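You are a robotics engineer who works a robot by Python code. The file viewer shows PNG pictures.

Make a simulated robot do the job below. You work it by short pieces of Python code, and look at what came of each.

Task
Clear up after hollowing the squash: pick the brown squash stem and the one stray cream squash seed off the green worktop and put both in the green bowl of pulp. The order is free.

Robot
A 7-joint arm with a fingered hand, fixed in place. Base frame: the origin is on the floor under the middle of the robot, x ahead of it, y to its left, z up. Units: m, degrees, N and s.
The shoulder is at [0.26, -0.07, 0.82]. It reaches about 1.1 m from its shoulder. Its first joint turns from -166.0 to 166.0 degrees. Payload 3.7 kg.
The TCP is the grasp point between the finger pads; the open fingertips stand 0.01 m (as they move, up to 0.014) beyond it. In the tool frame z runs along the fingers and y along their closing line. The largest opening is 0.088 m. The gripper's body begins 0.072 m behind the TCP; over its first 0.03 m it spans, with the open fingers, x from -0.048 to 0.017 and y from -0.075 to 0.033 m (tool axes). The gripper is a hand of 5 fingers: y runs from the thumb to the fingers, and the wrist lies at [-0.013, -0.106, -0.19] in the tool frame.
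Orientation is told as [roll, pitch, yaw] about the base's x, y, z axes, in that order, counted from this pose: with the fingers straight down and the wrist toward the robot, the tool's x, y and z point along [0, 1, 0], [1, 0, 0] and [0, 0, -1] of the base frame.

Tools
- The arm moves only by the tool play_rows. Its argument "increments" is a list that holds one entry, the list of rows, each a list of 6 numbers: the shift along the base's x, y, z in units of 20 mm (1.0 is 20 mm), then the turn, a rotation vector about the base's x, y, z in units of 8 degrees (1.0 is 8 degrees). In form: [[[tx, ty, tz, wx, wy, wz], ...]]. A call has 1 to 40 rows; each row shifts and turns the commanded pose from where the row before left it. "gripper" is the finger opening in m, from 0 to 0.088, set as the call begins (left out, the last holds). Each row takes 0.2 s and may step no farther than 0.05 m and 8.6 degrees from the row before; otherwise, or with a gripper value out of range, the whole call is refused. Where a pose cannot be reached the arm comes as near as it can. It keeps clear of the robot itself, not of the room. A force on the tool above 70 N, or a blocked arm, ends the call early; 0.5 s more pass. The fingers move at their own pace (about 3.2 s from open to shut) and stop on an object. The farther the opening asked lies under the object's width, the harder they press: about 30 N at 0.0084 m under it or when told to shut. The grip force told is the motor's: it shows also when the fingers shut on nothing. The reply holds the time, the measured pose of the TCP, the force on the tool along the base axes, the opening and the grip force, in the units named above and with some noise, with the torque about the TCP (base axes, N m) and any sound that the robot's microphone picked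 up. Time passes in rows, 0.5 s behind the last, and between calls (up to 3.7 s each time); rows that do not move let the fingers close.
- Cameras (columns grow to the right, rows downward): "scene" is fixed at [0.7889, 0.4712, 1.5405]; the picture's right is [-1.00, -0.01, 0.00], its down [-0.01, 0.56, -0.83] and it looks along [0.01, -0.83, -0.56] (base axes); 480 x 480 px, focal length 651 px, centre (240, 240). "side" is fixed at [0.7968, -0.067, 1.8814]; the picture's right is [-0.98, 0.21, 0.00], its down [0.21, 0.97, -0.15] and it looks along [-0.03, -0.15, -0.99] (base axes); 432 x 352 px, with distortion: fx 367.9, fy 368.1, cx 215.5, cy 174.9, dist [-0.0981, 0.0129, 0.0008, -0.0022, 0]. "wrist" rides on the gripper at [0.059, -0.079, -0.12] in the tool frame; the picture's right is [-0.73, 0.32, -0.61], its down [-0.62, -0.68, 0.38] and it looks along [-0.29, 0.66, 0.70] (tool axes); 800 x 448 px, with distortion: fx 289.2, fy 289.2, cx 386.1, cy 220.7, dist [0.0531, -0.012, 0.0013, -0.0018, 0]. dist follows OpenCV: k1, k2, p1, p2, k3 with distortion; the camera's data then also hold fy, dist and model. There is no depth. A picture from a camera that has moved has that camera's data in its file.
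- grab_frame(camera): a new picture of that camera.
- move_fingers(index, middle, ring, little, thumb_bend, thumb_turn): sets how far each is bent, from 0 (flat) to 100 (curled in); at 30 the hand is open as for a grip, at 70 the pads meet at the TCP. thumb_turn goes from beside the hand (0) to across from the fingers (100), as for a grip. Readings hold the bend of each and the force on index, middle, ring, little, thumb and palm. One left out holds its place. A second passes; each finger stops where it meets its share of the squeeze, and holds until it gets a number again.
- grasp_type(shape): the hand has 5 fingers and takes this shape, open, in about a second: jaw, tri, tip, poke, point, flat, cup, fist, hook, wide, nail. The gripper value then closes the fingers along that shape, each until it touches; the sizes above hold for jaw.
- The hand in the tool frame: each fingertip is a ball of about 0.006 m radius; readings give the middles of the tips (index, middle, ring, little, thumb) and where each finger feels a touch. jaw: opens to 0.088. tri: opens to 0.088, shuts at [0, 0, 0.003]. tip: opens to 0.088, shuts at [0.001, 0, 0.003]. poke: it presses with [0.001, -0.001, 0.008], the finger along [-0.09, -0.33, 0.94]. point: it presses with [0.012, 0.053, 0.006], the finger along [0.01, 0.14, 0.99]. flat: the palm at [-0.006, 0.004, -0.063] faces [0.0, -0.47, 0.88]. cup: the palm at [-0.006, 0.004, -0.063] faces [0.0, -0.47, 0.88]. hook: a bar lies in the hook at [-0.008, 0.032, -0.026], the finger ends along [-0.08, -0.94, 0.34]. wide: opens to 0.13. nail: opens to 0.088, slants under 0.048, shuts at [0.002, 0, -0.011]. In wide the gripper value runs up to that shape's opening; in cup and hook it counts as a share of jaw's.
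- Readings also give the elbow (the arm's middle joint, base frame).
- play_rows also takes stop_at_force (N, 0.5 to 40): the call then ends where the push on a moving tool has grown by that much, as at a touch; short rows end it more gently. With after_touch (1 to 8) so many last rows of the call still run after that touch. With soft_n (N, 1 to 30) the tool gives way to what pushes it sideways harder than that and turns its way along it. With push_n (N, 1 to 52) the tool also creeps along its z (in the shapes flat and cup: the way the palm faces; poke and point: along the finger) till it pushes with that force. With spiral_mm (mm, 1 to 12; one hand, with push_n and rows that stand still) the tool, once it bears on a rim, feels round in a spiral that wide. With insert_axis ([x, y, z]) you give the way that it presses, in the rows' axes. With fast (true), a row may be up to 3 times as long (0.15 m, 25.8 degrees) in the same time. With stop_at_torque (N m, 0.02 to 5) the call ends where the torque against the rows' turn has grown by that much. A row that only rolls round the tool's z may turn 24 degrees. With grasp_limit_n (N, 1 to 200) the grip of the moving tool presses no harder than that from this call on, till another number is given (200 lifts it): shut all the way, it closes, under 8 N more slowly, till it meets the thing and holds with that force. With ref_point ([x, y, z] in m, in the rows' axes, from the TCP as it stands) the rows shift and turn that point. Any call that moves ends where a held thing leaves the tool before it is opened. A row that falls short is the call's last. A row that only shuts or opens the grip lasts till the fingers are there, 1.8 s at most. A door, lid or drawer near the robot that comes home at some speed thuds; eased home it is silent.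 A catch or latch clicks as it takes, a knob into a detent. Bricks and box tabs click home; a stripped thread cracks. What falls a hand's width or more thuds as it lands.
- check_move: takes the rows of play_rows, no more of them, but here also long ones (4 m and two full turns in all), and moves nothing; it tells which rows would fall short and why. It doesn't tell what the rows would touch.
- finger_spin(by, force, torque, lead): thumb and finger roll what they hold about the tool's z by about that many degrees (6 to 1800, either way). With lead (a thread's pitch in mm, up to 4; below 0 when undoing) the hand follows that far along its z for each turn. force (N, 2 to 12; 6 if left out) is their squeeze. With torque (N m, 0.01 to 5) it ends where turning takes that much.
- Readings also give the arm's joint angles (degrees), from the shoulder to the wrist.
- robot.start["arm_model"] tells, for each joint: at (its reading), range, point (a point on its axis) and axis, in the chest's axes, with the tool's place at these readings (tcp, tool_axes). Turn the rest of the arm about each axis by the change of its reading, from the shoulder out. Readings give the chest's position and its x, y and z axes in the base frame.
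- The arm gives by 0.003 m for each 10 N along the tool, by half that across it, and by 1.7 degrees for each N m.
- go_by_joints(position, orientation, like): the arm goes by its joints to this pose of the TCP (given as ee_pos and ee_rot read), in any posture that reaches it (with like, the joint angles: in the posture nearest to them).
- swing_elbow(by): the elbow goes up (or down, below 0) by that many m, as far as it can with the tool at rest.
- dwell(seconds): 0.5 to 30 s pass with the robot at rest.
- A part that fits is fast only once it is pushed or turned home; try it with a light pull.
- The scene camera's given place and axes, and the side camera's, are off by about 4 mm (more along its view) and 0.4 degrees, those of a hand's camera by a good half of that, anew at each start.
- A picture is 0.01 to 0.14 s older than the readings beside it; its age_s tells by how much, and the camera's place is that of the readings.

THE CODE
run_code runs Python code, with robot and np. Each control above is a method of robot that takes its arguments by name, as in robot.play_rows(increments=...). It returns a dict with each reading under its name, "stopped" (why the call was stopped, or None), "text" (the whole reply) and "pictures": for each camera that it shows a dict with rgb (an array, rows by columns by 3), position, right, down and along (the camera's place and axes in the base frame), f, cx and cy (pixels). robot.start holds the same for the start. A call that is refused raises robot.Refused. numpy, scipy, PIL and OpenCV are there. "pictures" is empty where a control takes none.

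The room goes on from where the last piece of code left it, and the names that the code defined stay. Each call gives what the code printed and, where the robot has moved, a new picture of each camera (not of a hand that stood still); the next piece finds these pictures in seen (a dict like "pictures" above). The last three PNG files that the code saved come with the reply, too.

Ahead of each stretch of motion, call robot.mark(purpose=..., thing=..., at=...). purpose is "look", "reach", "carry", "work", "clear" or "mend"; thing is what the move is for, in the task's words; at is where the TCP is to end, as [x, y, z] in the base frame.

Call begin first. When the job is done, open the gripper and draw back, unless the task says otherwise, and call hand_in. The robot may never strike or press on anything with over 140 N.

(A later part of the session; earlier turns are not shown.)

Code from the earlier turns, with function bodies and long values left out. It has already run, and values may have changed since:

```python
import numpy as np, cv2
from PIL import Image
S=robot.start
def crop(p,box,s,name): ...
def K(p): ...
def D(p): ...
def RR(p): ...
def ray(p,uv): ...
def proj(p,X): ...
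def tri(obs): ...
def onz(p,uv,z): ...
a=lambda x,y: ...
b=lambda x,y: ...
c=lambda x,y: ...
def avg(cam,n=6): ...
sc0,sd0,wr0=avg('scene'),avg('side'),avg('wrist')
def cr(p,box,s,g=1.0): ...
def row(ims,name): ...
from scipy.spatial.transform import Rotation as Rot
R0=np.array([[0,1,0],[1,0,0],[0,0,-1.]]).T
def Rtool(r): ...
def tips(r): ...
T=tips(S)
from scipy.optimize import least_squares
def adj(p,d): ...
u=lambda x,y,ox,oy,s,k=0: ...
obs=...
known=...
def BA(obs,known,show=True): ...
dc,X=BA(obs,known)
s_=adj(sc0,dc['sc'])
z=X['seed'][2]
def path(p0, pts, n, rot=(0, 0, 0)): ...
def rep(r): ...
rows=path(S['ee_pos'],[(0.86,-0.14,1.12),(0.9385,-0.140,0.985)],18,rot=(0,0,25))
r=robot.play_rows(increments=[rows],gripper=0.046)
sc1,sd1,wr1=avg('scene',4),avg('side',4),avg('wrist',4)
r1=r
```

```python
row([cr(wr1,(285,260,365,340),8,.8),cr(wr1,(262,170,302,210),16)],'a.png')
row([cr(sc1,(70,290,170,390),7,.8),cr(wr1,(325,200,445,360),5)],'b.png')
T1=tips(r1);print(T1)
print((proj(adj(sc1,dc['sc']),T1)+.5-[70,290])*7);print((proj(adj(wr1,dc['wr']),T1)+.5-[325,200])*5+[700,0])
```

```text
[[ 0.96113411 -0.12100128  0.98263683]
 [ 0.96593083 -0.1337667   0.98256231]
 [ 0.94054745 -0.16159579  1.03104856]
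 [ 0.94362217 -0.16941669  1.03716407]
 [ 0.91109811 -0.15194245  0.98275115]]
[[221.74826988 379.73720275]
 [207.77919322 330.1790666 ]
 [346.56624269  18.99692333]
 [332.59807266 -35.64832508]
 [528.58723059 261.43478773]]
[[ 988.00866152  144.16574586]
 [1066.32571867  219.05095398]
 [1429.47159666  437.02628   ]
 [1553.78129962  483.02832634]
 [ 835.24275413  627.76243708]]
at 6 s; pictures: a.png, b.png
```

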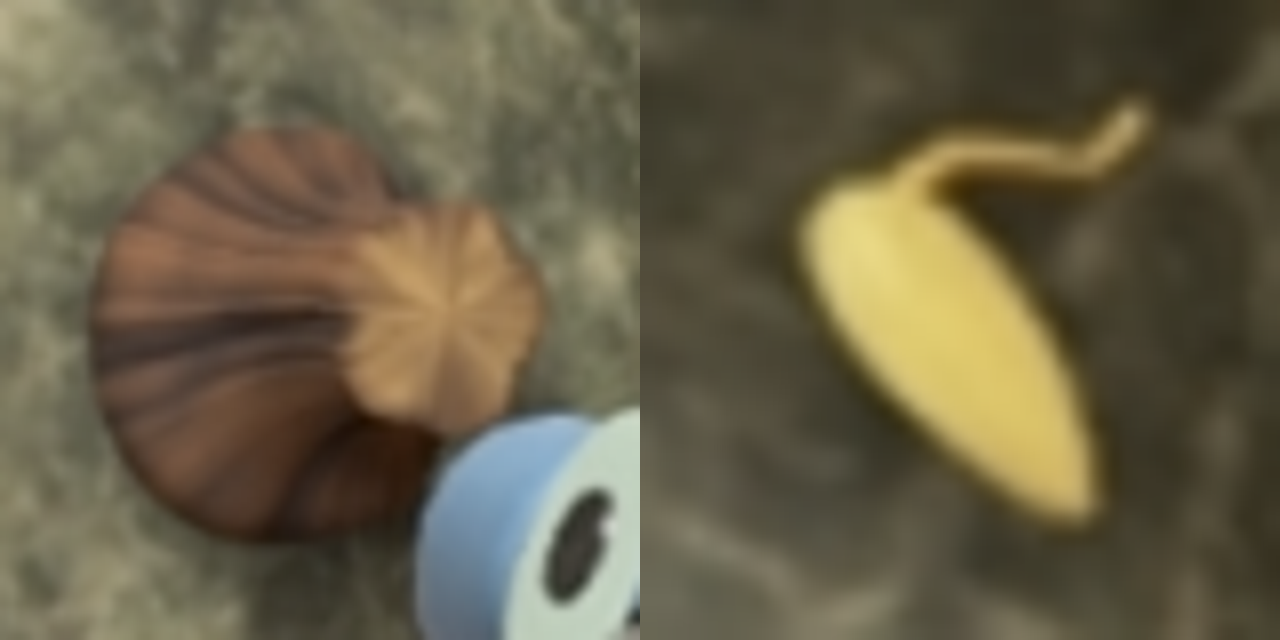

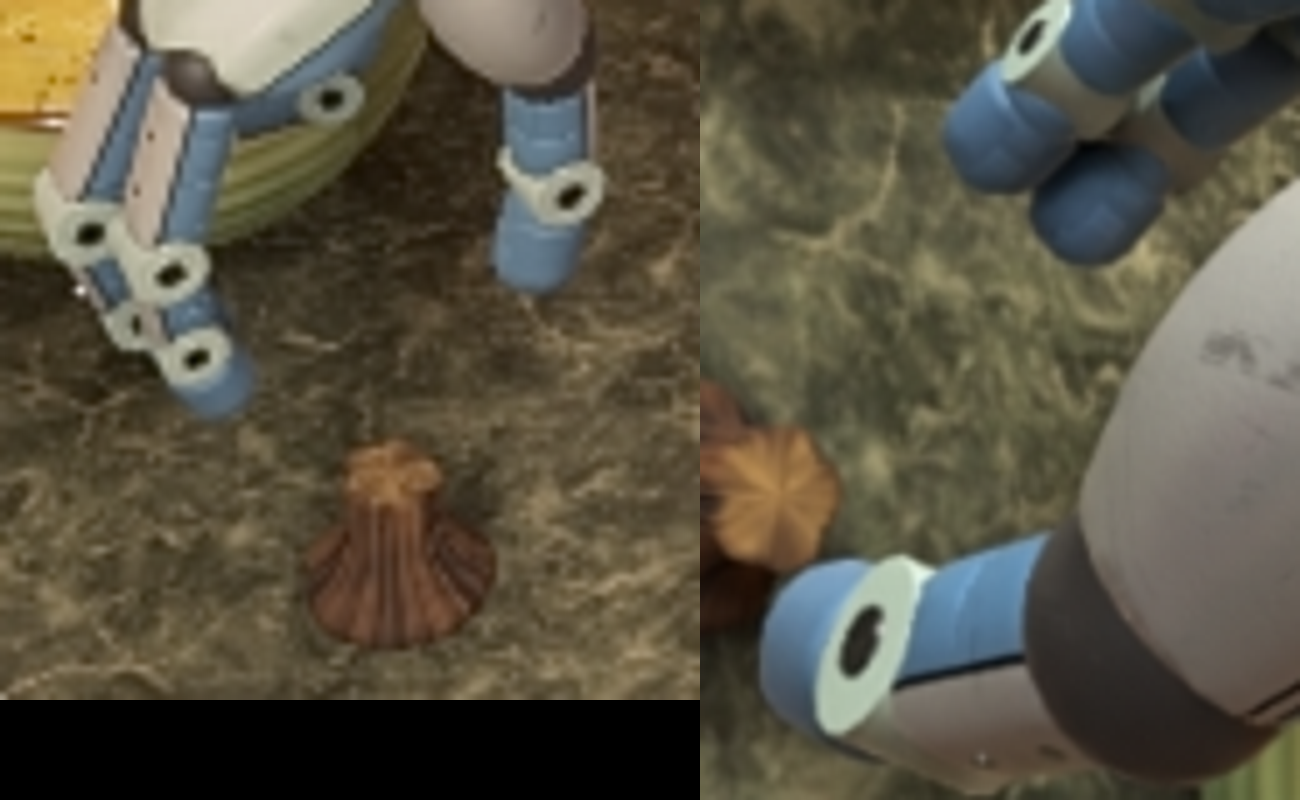

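```python
obs+=[('stemtop','wr',wr1,u(445,314,285,260,8)),('stembase','wr',wr1,u(275,335,285,260,8)),('seed','wr',wr1,u(955,345,262,170,16,640))]
known+=[(T1[0],'sc',sc1,u(218,385,70,290,7)),(T1[4],'sc',sc1,u(533,260,70,290,7)),(T1[0],'wr',wr1,u(995,142,325,200,5,700)),(T1[1],'wr',wr1,u(1080,215,325,200,5,700)),(T1[4],'wr',wr1,u(838,640,325,200,5,700))]
dc,X=BA(obs,known)
print('pulp',tri([(adj(sc0,dc['sc']),a(352,241)),(adj(sd0,dc['sd']),b(291,346)),(adj(wr1,dc['wr']),(895/1.8,697/1.8))]))
print([onz(adj(sd0,dc['sd']),b(305,372),z) for z in (.93,.94,.95)],[onz(adj(sc0,dc['sc']),a(355,203),z) for z in (.92,.93,.94,.95)])
row([cr(wr1,(420,300,560,448),5),cr(sc0,(35,245,135,330),7)],'a.png')
```

```text
cost 7.332653991474751 {'sc': array([ 0.0003,  0.0006,  0.0048,  0.0036, -0.0056, -0.0041]), 'sd': array([ 0.0001, -0.    , -0.0024,  0.002 ,  0.0009,  0.0035]), 'wr': array([-0.0004,  0.0006,  0.0006,  0.0024, -0.002 ,  0.0003])}
bowl [ 1.0092 -0.2581  0.9793] [0.0013 0.0015 0.0018]
cor [ 0.8735 -0.3943  0.9468] [0.0012 0.0018 0.0019]
seed [ 0.9589 -0.0574  0.913 ] [0.001  0.0009 0.0016]
stembase [ 0.9392 -0.1411  0.9134] [0.001  0.001  0.0017]
stemtop [ 0.9398 -0.1453  0.9369] [0.001  0.0009 0.0016]
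pulp (array([ 1.0128, -0.2744,  0.946 ]), [array([ 0.1, -0.4]), array([-0.2,  0.1]), array([-0.7,  0.2])])
[array([ 1.011 , -0.2629,  0.93  ]), array([ 1.0088, -0.2609,  0.94  ]), array([ 1.0065, -0.2588,  0.95  ])] [array([ 1.0261, -0.3296,  0.92  ]), array([ 1.0222, -0.3167,  0.93  ]), array([ 1.0184, -0.3038,  0.94  ]), array([ 1.0145, -0.2908,  0.95  ])]
at 6 s; pictures: a.png
```

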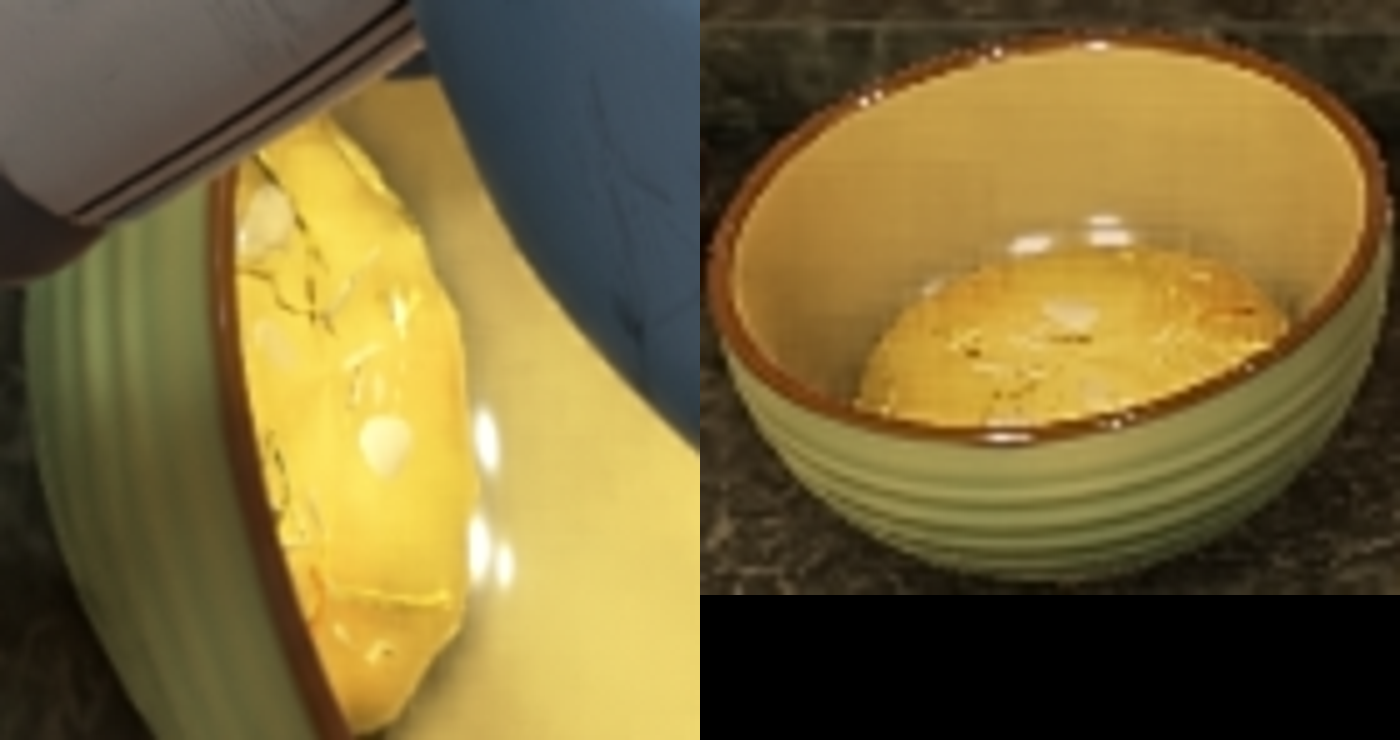

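```python
cmd=np.array([0.9385,-0.140,0.985])
g=[0.9398,-0.1435,0.933]
robot.mark(purpose='reach',thing='brown squash stem',at=g)
p0=(cmd+r['ee_pos'])/2
r=robot.play_rows(increments=[path(p0,[(g[0],g[1],0.96),g],6)],gripper=0.034);rep(r)
r=robot.play_rows(increments=[[[0]*6]*6],gripper=0.0,grasp_limit_n=8);rep(r)
w=avg('wrist',2);s=avg('scene',2)
row([cr(s,(70,300,170,400),7,.8),cr(w,(310,190,450,330),5)],'a.png')
```

```text
{'stopped': None, 't': 7.4, 'ee_pos': [0.9398, -0.1446, 0.9337], 'ee_rot': [-0.1, 0.1, 24.8], 'ft_force': [-0.4, -0.2, 0.0], 'ft_torque': [-0.01, 0.01, 0.02], 'width': 0.0339, 'finger_force': 0.0, 'shape': 'tri', 'bend': [55.0, 55.0, 95.0, 96.0, 54.0, 100.0], 'finger forces': [0.0, 0.1, 0.1, 0.0, 0.0, 0.1], 'fingertips': [[0.0074, 0.0231, 0.0029], [-0.0076, 0.023, 0.0031], [-0.0215, -0.0064, -0.0457], [-0.031, -0.0073, -0.0521], [0.0001, -0.023, 0.0016]], 'joint angles': [-1.5, 21.5, -18.6, 91.4, 42.6, 45.4, -63.6], 'elbow': [0.4664, -0.0762, 1.2396], "joints allow a turn about the tool's z of": [170.0, -110.0]}
{'stopped': None, 't': 9.7, 'ee_pos': [0.94, -0.1444, 0.9345], 'ee_rot': [-0.1, 0.1, 24.7], 'ft_force': [0.9, 0.0, 2.0], 'mean force': [0.17, -0.17, 1.09], 'ft_torque': [0.02, -0.05, -0.01], 'width': 0.017, 'finger_force': 7.9, 'shape': 'tri', 'bend': [63.0, 64.0, 100.0, 100.0, 61.0, 100.0], 'finger forces': [3.2, 5.1, 0.1, 0.0, 6.9, 0.0], 'fingertips': [[0.0066, 0.0128, 0.0029], [-0.007, 0.0128, 0.0032], [-0.0207, -0.0049, -0.0538], [-0.0316, -0.0059, -0.0579], [0.0008, -0.0147, 0.0027]], 'touch': [[0.0055, 0.0101, 0.0046], [-0.0038, 0.0099, 0.0089], None, None, [-0.0002, -0.0112, 0.0028]], 'joint angles': [-1.5, 21.4, -18.6, 91.4, 42.6, 45.4, -63.5], 'elbow': [0.4664, -0.0762, 1.2396], "joints allow a turn about the tool's z of": [170.0,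 -110.0]}
at 10 s; pictures: scene, wrist, side, a.png
```

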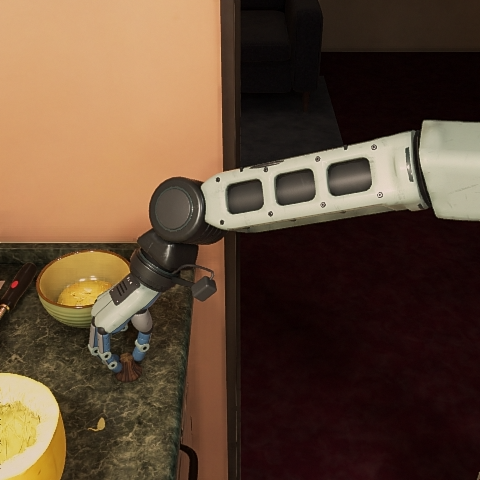

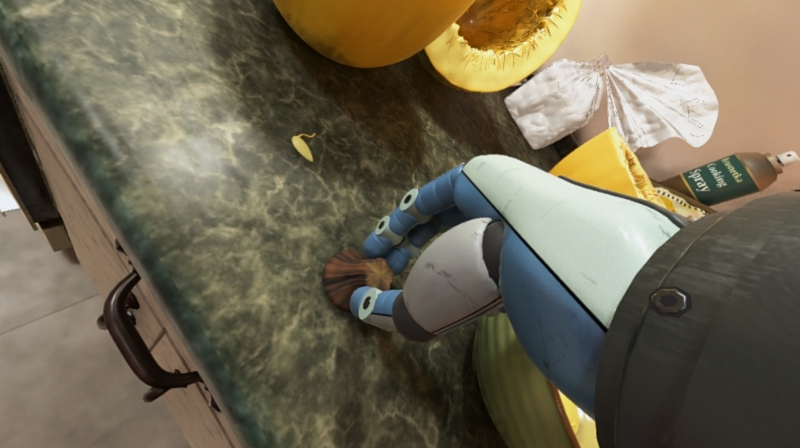

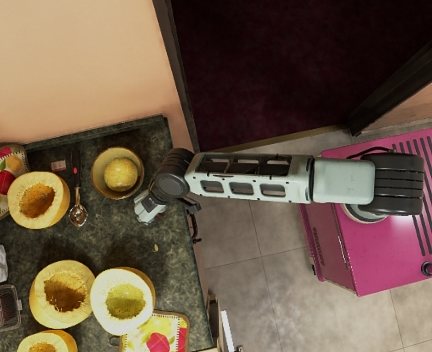

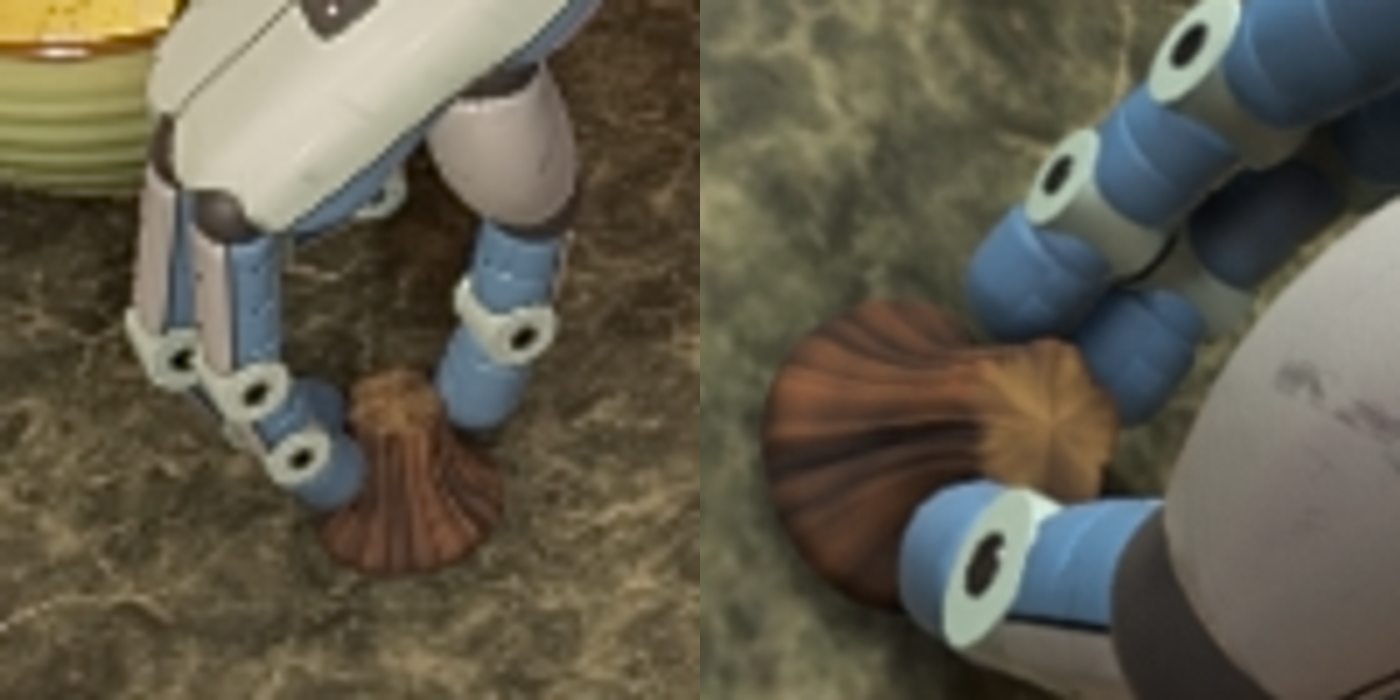

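```python
wr2,r2=w,r
e=[1.012,-0.265,0.982]
robot.mark(purpose='carry',thing='brown squash stem',at=[1.012,-0.265,0.969])
p0=np.array(r['ee_pos'])
rows=path(p0,[(p0[0],p0[1],1.06),(p0[0]+.01,p0[1]-.02,1.06),(e[0],e[1],1.07),e],16,rot=(0,0,-18))
W=p0+np.cumsum(np.array(rows)[:,:3],0)*.02
dd=np.linalg.norm(W[:,:2]-X['bowl'][:2],axis=1);print(np.c_[dd,W[:,2]].round(3))
assert W[(dd>.04)&(dd<.095),2].min()>1.015
r=robot.play_rows(increments=[rows]);rep(r)
w=avg('wrist',2);s=avg('scene',2)
row([cr(s,(35,230,135,330),7,.8),cr(w,(280,160,480,360),3.5)],'a.png')
```

```text
[[0.133 0.937]
 [0.133 0.945]
 [0.133 0.957]
 [0.132 0.974]
 [0.129 0.994]
 [0.123 1.016]
 [0.11  1.036]
 [0.087 1.049]
 [0.061 1.05 ]
 [0.037 1.045]
 [0.017 1.034]
 [0.003 1.019]
 [0.004 1.004]
 [0.007 0.992]
 [0.007 0.985]
 [0.007 0.982]]
{'stopped': 'stopped in row 4: the held thing left the tool; the commanded pose is now the measured one', 't': 10.9, 'ee_pos': [0.9401, -0.1438, 0.9693], 'ee_rot': [0.1, 0.1, 22.5], 'ft_force': [-0.4, 0.1, -0.2], 'ft_torque': [0.0, 0.01, 0.04], 'width': 0.0048, 'finger_force': 0.0, 'shape': 'tri', 'bend': [68.0, 70.0, 95.0, 96.0, 67.0, 100.0], 'finger forces': [0.0, 0.1, 0.1, 0.0, 0.1, 0.0], 'fingertips': [[0.008, 0.0083, 0.0029], [-0.0072, 0.0054, 0.0029], [-0.0214, -0.0063, -0.0472], [-0.0311, -0.0074, -0.0525], [0.0, -0.0093, 0.002]], 'joint angles': [-4.4, 20.3, -22.1, 88.7, 40.1, 48.0, -57.9], 'elbow': [0.4588, -0.0711, 1.2416], "joints allow a turn about the tool's z of": [160.0, -100.0], 'stopped in row 4': 'the held thing left the tool; the commanded pose is now the measured one'}
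at 11 s; pictures: scene, wrist, side, a.png
```

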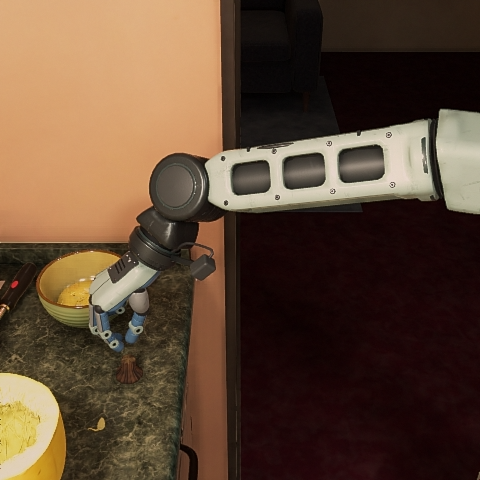

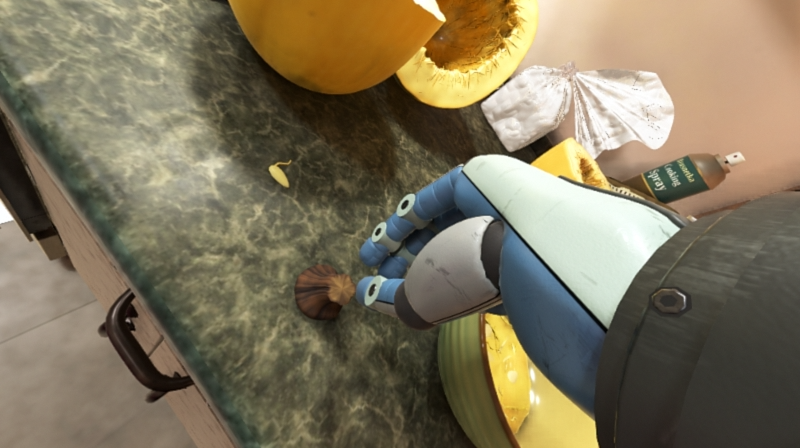

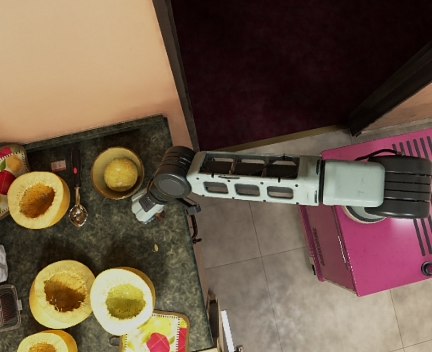

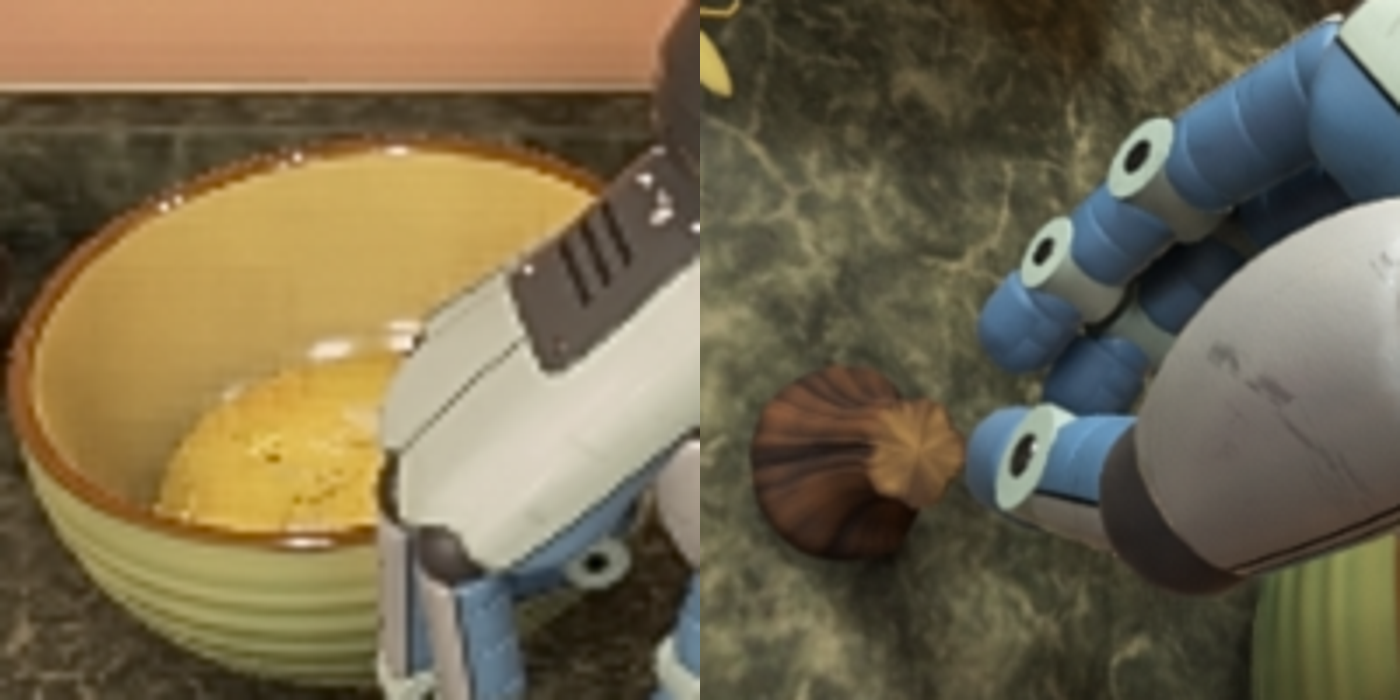

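```python
r3=r;wr3=avg('wrist',5);sc3=avg('scene',5)
row([cr(sc0,(106,346,146,386),12,.7),cr(sc3,(106,346,146,386),12,.7)],'a.png')
row([cr(wr3,(285,252,365,332),8,.7),cr(wr2,(318,240,398,320),8,.7)],'b.png')
row([cr(wr3,(260,152,300,192),16),cr(wr2,(284,127,324,167),16)],'c.png')
print(robot.grab_frame(camera='side')['text'])
```

```text
taken
at 11 s; pictures: a.png, b.png, c.png
```

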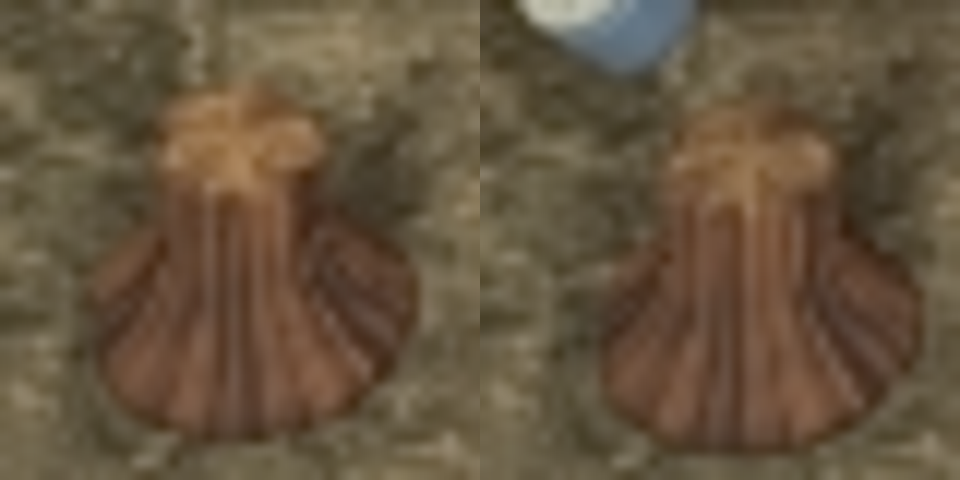

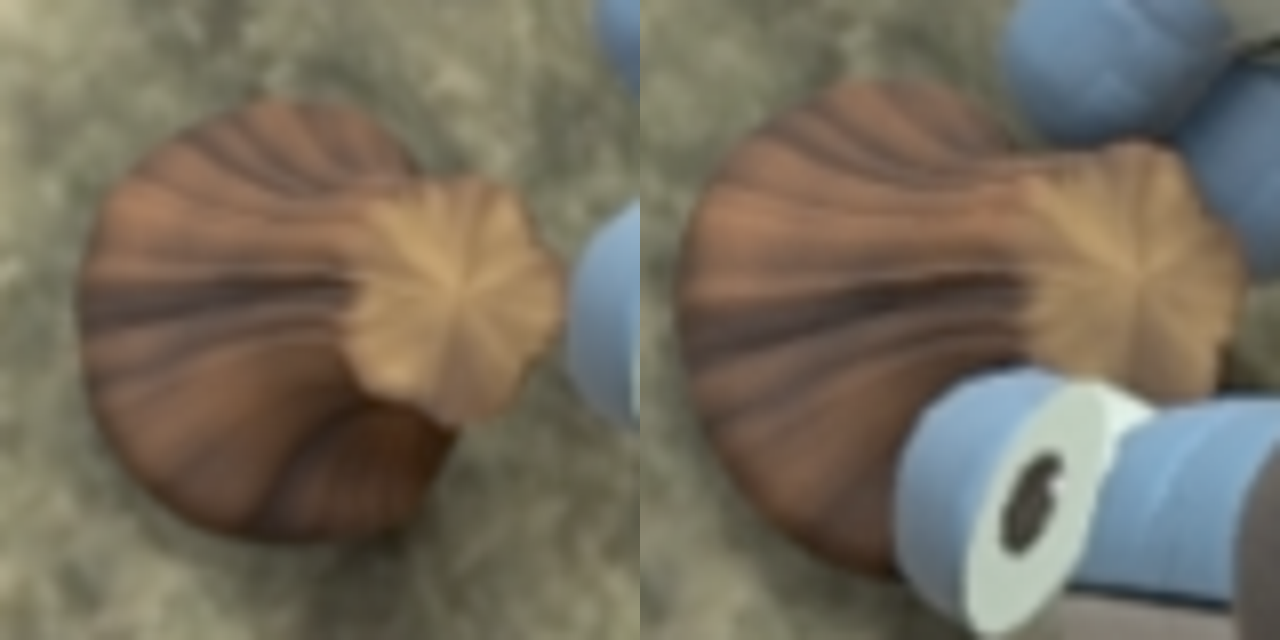

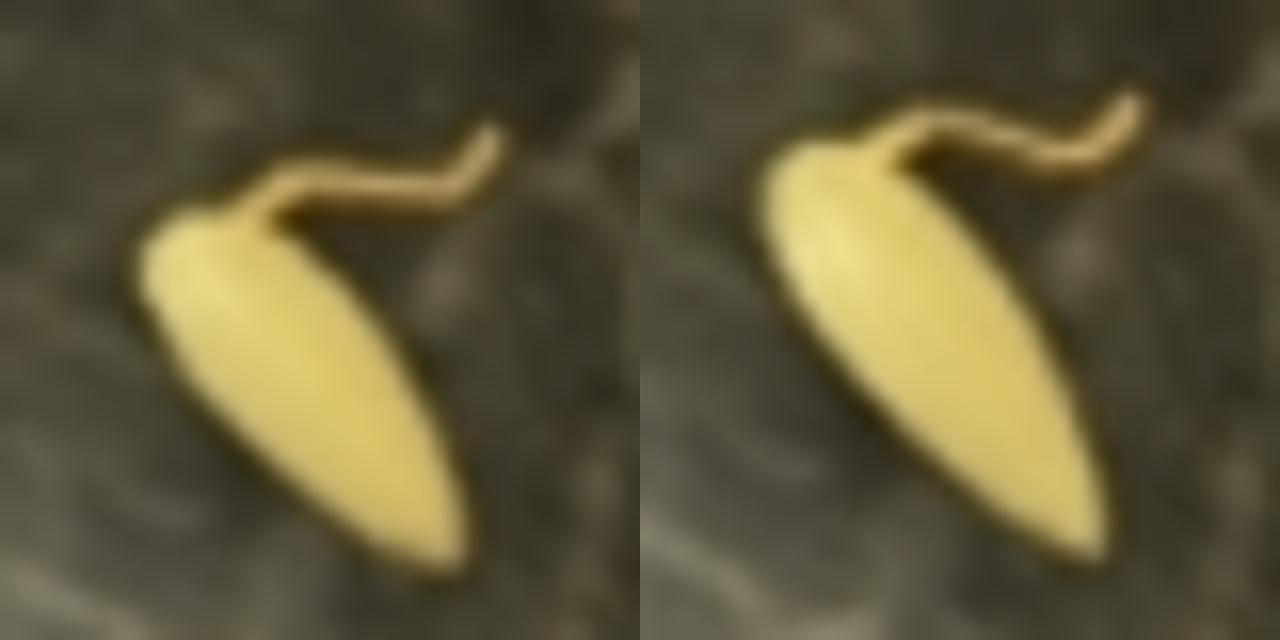

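```python
obs+=[('top2','wr',wr3,u(460,296,285,252,8)),('top2','sc',sc3,u(750,156,106,346,12,480)),
('base2','wr',wr3,u(278,320,285,252,8)),('base2','sc',sc3,u(760,337,106,346,12,480)),
('topg','wr',wr2,u(1139,273,318,240,8,640)),('topg','sc',sc3,u(397,404,70,300,7)),
('seed','wr',wr3,u(305,385,260,152,16)),('seed','wr',wr2,u(935,340,284,127,16,640)),
('stip','wr',wr3,u(452,565,260,152,16)),('stip','wr',wr2,u(1096,552,284,127,16,640)),('stip','wr',wr1,u(1085,517,262,170,16,640)),('stip','sc',sc0,u(262,159,80,404,12)),('stip','wr',wr0,u(1270,300,232,12,12,960)),('stip','sd',sd0,u(711,191,136,228,12,480)),
('fib','wr',wr3,u(490,135,260,152,16)),('fib','wr',wr2,u(1133,100,284,127,16,640)),('fib','wr',wr1,u(1135,110,262,170,16,640)),('fib','sc',sc0,u(98,303,80,404,12))]
dc,X=BA(obs,known)
for n in('topg',):print(n,Rtool(r2['ee_rot']).T@(X[n]-r2['ee_pos']))
# fit base circle from outlines
def outl(p,k,pts,z): return np.array([onz(adj(p,dc[k]),q,z) for q in pts])
pw=[u(x,y,285,252,8) for x,y in[(410,160),(370,117),(290,100),(200,122),(120,180),(85,260),(82,330),(110,430),(170,505),(250,538),(330,540),(410,515),(455,440)]]
ps=[u(x,y,106,346,12,480) for x,y in[(603,300),(600,370),(640,425),(720,452),(800,448),(870,415),(915,360),(920,300)]]
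for z in(.911,.913,.915,.917):
  for Q in(outl(wr3,'wr',pw,z),outl(sc3,'sc',ps,z)):
    o=least_squares(lambda v:np.linalg.norm(Q[:,:2]-v[:2],axis=1)-v[2],[.936,-.14,.018]);print(z,o.x.round(4),np.std(o.fun).round(4))
```

```text
cost 20.799770647082994 {'sc': array([-0.0004,  0.0002,  0.0057,  0.0037, -0.0063, -0.0054]), 'sd': array([ 0.    , -0.0001, -0.0023,  0.0022,  0.0007,  0.0033]), 'wr': array([-0.0007,  0.0009,  0.0011,  0.001 , -0.0013, -0.0016])}
base2 [ 0.9364 -0.1393  0.9139] [0.001  0.001  0.0018]
bowl [ 1.0088 -0.2579  0.9802] [0.0012 0.0015 0.0017]
cor [ 0.8732 -0.3938  0.9475] [0.0011 0.0017 0.0019]
fib [ 0.9732 -0.0492  0.9148] [0.001  0.0008 0.0014]
seed [ 0.9585 -0.0573  0.9142] [0.001  0.0008 0.0014]
stembase [ 0.9388 -0.1408  0.9144] [0.001  0.0009 0.0016]
stemtop [ 0.9393 -0.1449  0.9378] [0.001  0.0009 0.0015]
stip [ 0.9594 -0.0672  0.9145] [0.001  0.0008 0.0014]
top2 [ 0.9364 -0.1436  0.9377] [0.001  0.001  0.0017]
topg [ 0.938  -0.1437  0.9392] [0.0011 0.0009 0.0015]
topg [ 0.00151976 -0.0015395  -0.0047277 ]
0.911 [ 0.9395 -0.1401  0.018 ] 0.0004
0.911 [ 0.9372 -0.143   0.018 ] 0.0004
0.913 [ 0.9384 -0.1399  0.0178] 0.0004
0.913 [ 0.9367 -0.1411  0.018 ] 0.0004
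0.915 [ 0.9373 -0.1397  0.0176] 0.0004
0.915 [ 0.9363 -0.1391  0.0179] 0.0004
0.917 [ 0.9363 -0.1395  0.0174] 0.0004
0.917 [ 0.9358 -0.1372  0.0178] 0.0004
at 11 s; pictures: none, as the robot has not moved
```

```python
g=[0.9372,-0.1415,0.9312]
robot.mark(purpose='mend',thing='brown squash stem',at=g)
def rp(r):
    print({k:r.get(k) for k in('stopped','t','ee_pos','ee_rot','ft_force','mean force','width','finger_force','finger forces','sound') if r.get(k) is not None})
    print('  tips',[r['fingertips'][i] for i in(0,1,4)])
    if r.get('touch'):print('  touch-tip mm',[None if t is None else ((np.array(t)-f)*1000).round(1).tolist() for t,f in zip(r['touch'],r['fingertips'])])
r=robot.play_rows(increments=[path(r['ee_pos'],[(g[0],g[1],0.955),g],8)],gripper=0.031,grasp_limit_n=4);rp(r)
r=robot.play_rows(increments=[[[0]*6]*6],gripper=0.0,grasp_limit_n=4);rp(r)
w=avg('wrist',2);s=avg('scene',2)
row([cr(s,(70,300,170,400),7,.8),cr(w,(310,190,450,330),5)],'a.png')
```

```text
{'t': 12.8, 'ee_pos': [0.9374, -0.1424, 0.9304], 'ee_rot': [0.2, 0.2, 22.5], 'ft_force': [-0.4, 0.1, 0.1], 'width': 0.0311, 'finger_force': 0.1, 'finger forces': [0.0, 0.1, 0.1, 0.1, 0.0, 0.0]}
  tips [[0.008, 0.0218, 0.0036], [-0.006, 0.0204, 0.0038], [0.0001, -0.0223, 0.0017]]
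{'t': 14.7, 'ee_pos': [0.9376, -0.1419, 0.9307], 'ee_rot': [0.1, 0.1, 22.5], 'ft_force': [0.2, -1.1, 1.7], 'mean force': [0.18, -0.09, 1.3], 'width': 0.0186, 'finger_force': 2.2, 'finger forces': [1.4, 2.2, 0.1, 0.1, 3.2, 0.0]}
  tips [[0.0068, 0.0152, 0.0028], [-0.0074, 0.0135, 0.0026], [-0.0002, -0.0171, 0.0032]]
  touch-tip mm [[0.6, -4.0, 2.4], [3.3, -1.0, 6.7], None, None, [2.2, 5.0, 0.8]]
at 15 s; pictures: scene, wrist, side, a.png
```

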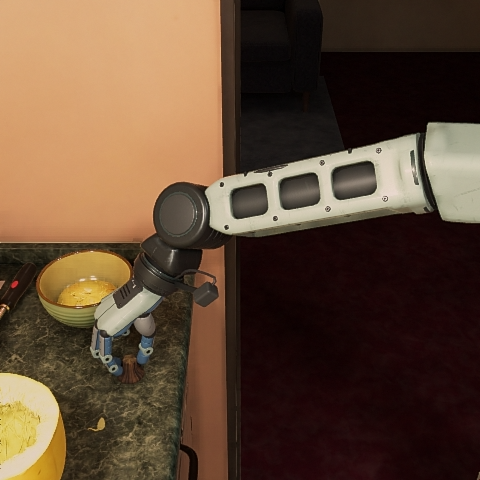

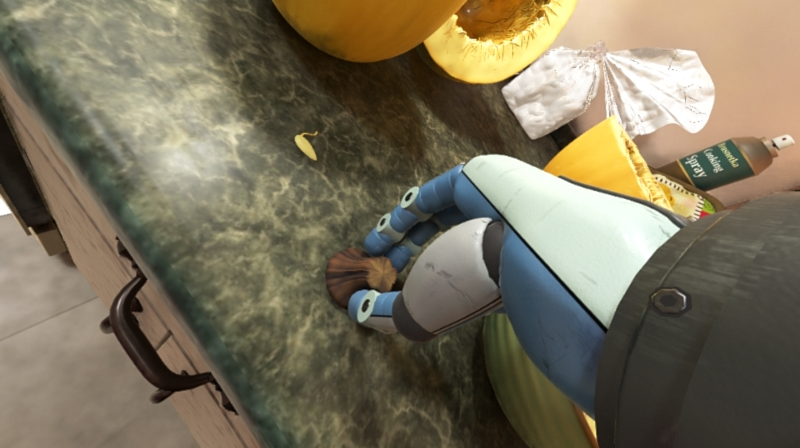

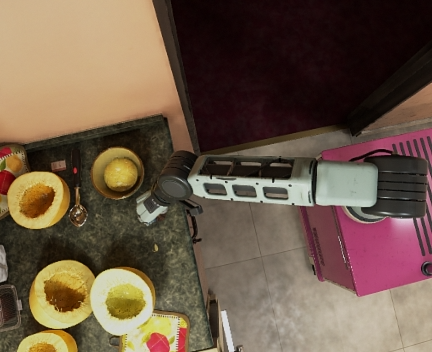

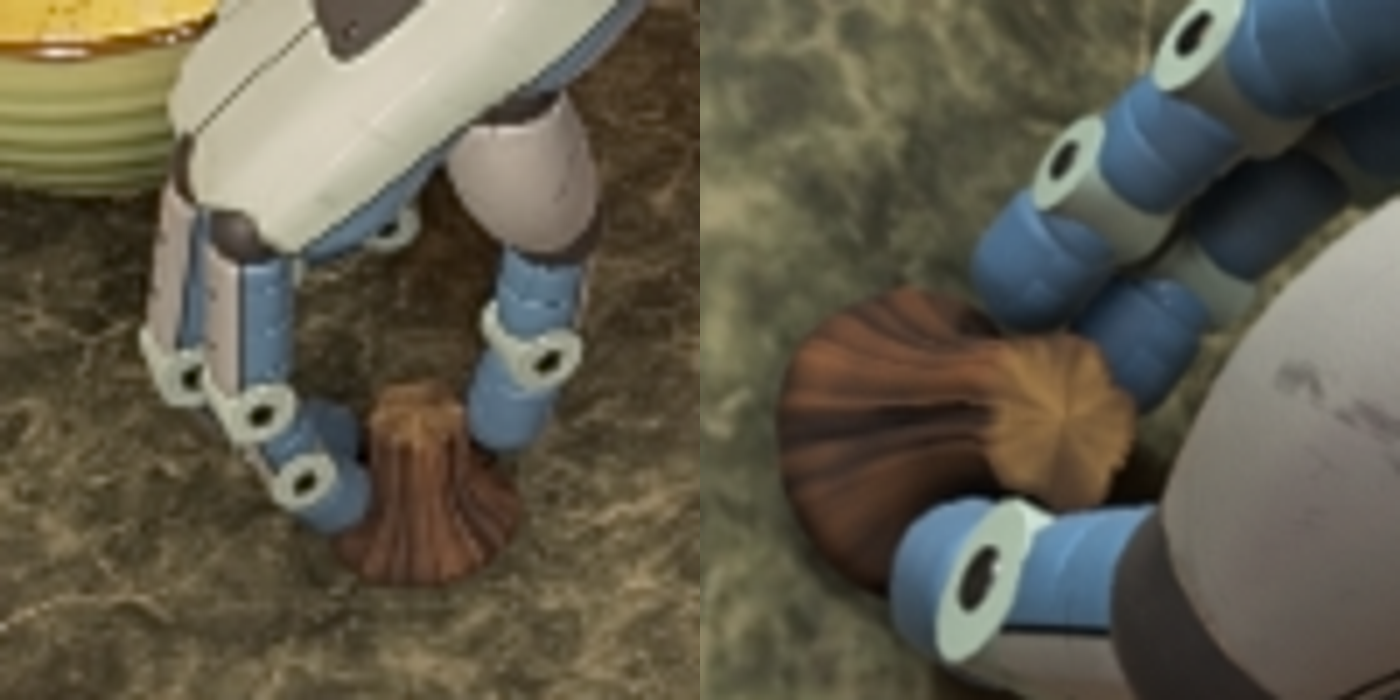

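```python
wa,sa,ra=w,s,r
robot.mark(purpose='carry',thing='brown squash stem',at=[1.012,-0.265,0.966])
r=robot.play_rows(increments=[[[0,0,.05,0,0,0],[0,0,.07,0,0,0],[0,0,.08,0,0,0],[0,0,.05,0,0,0]]]);rp(r)
w=avg('wrist',2);s=avg('scene',2)
row([cr(s,(70,300,170,400),7,.8),cr(w,(310,190,450,330),5)],'a.png')
```

```text
{'t': 15.7, 'ee_pos': [0.9364, -0.1406, 0.9348], 'ee_rot': [0.3, 0.1, 22.4], 'ft_force': [-0.2, -0.6, 0.2], 'width': 0.0183, 'finger_force': 3.5, 'finger forces': [1.0, 1.2, 0.0, 0.0, 2.0, 0.1]}
  tips [[0.0068, 0.0152, 0.0028], [-0.0072, 0.0126, 0.0034], [0.0, -0.0163, 0.0021]]
  touch-tip mm [[-0.6, -3.4, 2.6], [3.5, -2.5, 4.1], None, None, [0.8, 3.7, 1.7]]
at 16 s; pictures: scene, wrist, side, a.png
```

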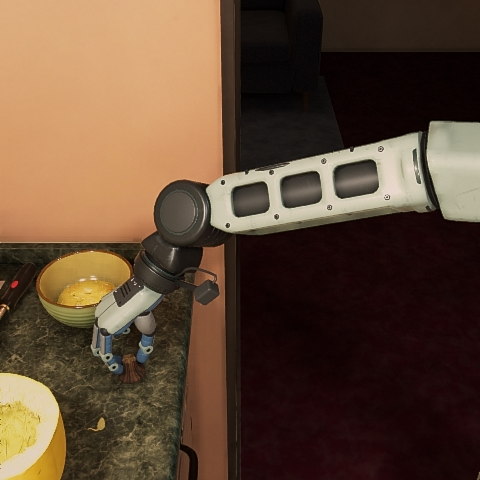

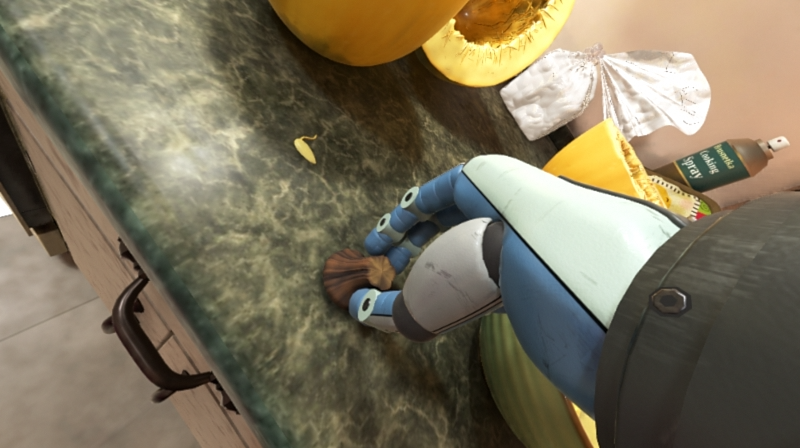

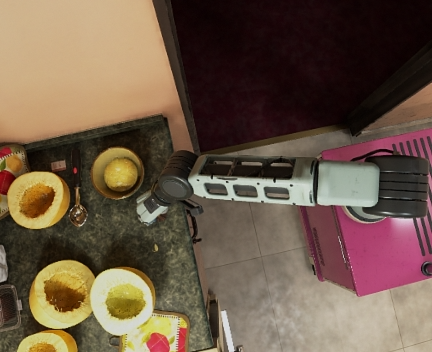

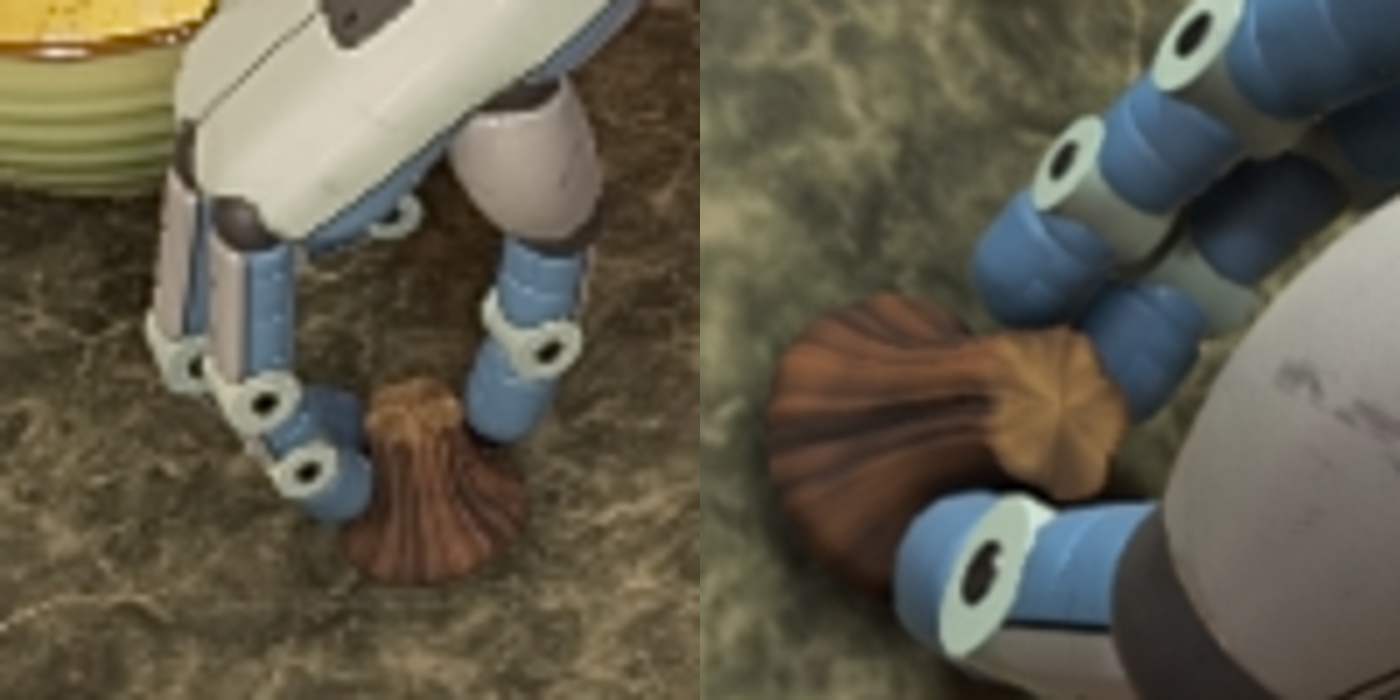

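```python
wb,sb,rb=w,s,r
r=robot.play_rows(increments=[[[0,0,.1,0,0,0]]*5]);rp(r)
w=avg('wrist',2);s=avg('scene',2)
row([cr(s,(70,300,170,400),7,.8),cr(w,(310,190,450,330),5)],'a.png')
```

```text
{'t': 16.9, 'ee_pos': [0.9354, -0.1417, 0.946], 'ee_rot': [0.2, 0.2, 22.5], 'ft_force': [0.3, 0.0, -0.5], 'width': 0.0183, 'finger_force': 3.3, 'finger forces': [1.0, 1.2, 0.0, 0.1, 2.0, 0.0]}
  tips [[0.0068, 0.0152, 0.0028], [-0.0072, 0.0126, 0.0034], [0.0, -0.0163, 0.0021]]
  touch-tip mm [[-1.4, -3.9, 2.1], [3.1, -3.0, 2.9], None, None, [1.4, 4.5, 2.0]]
at 17 s; pictures: scene, wrist, side, a.png
```

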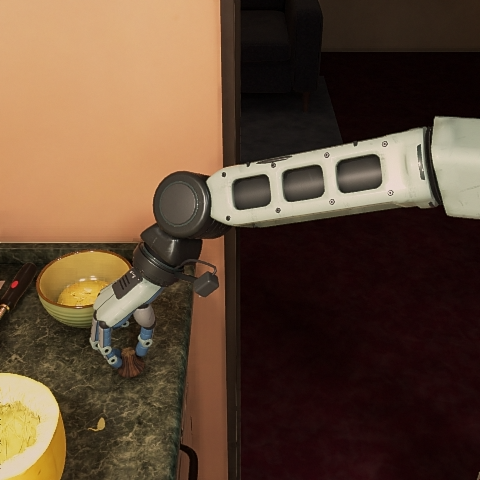

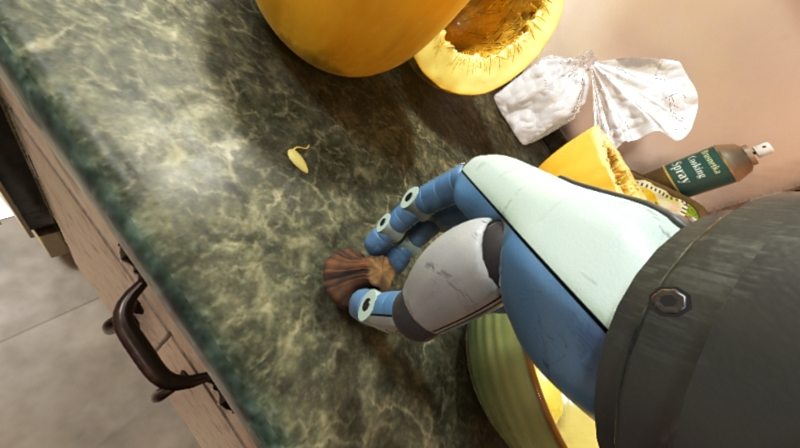

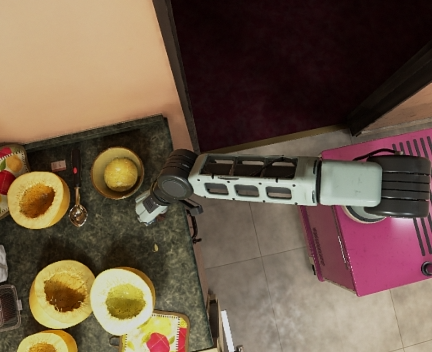

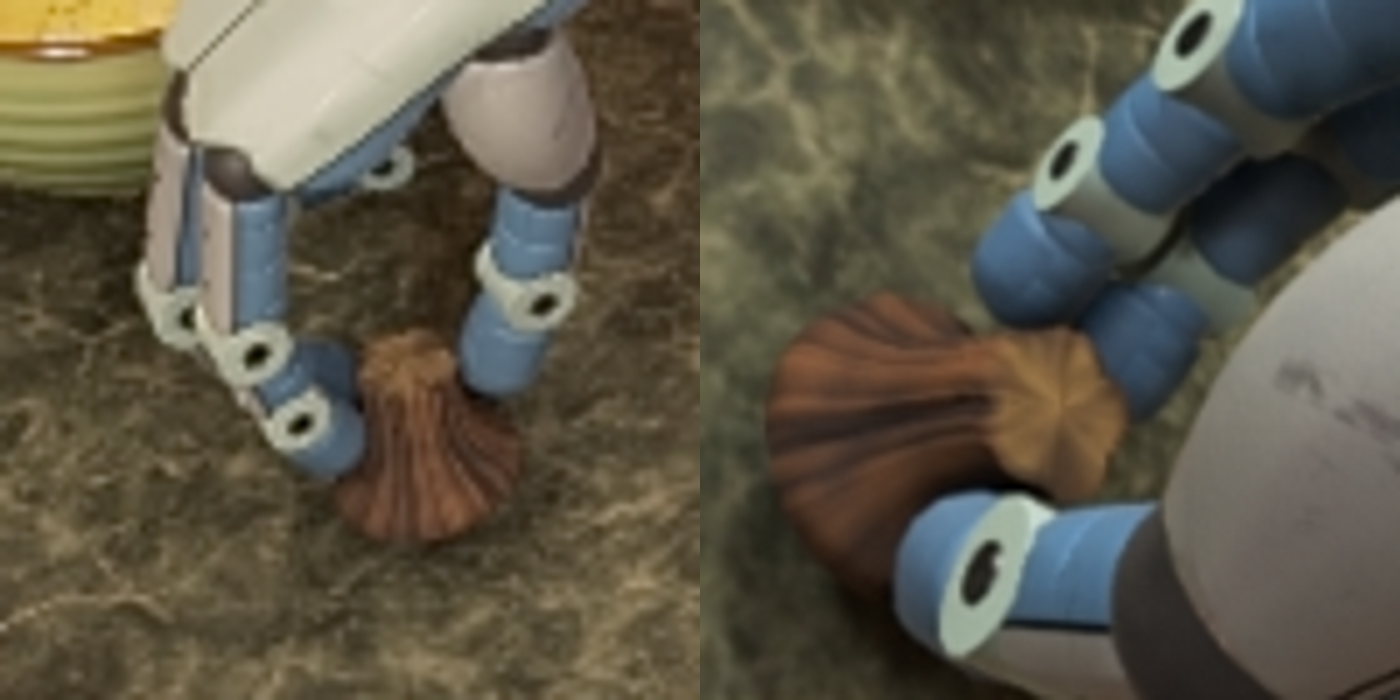

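```python
e=[1.011,-0.264,0.980]
p0=np.array(r['ee_pos'])
rows=path(p0,[(p0[0],p0[1],1.025),(p0[0]+.015,p0[1]-.025,1.035),(e[0],e[1],1.05),e],26,rot=(0,0,-16))
W=p0+np.cumsum(np.array(rows)[:,:3],0)*.02
dd=np.linalg.norm(W[:,:2]-X['bowl'][:2],axis=1);print(W[(dd>.04)&(dd<.095),2].round(3))
assert W[(dd>.04)&(dd<.095),2].min()>1.012
r=robot.play_rows(increments=[rows]);rp(r)
w=avg('wrist',2);s=avg('scene',2)
row([cr(s,(35,230,135,330),7,.8),cr(w,(280,160,480,360),3.5)],'a.png')
```

```text
[1.025 1.028 1.029 1.029]
{'t': 22.5, 'ee_pos': [1.0123, -0.2637, 0.9785], 'ee_rot': [0.1, -0.1, 6.6], 'ft_force': [0.0, -0.6, 0.0], 'width': 0.0183, 'finger_force': 2.7, 'finger forces': [1.0, 1.2, 0.0, 0.0, 1.9, 0.0]}
  tips [[0.0068, 0.0152, 0.0028], [-0.0072, 0.0126, 0.0034], [0.0, -0.0163, 0.0021]]
  touch-tip mm [[0.0, -3.8, 2.1], [2.8, -1.7, 3.1], None, None, [1.1, 4.3, 1.4]]
at 23 s; pictures: scene, wrist, side, a.png
```

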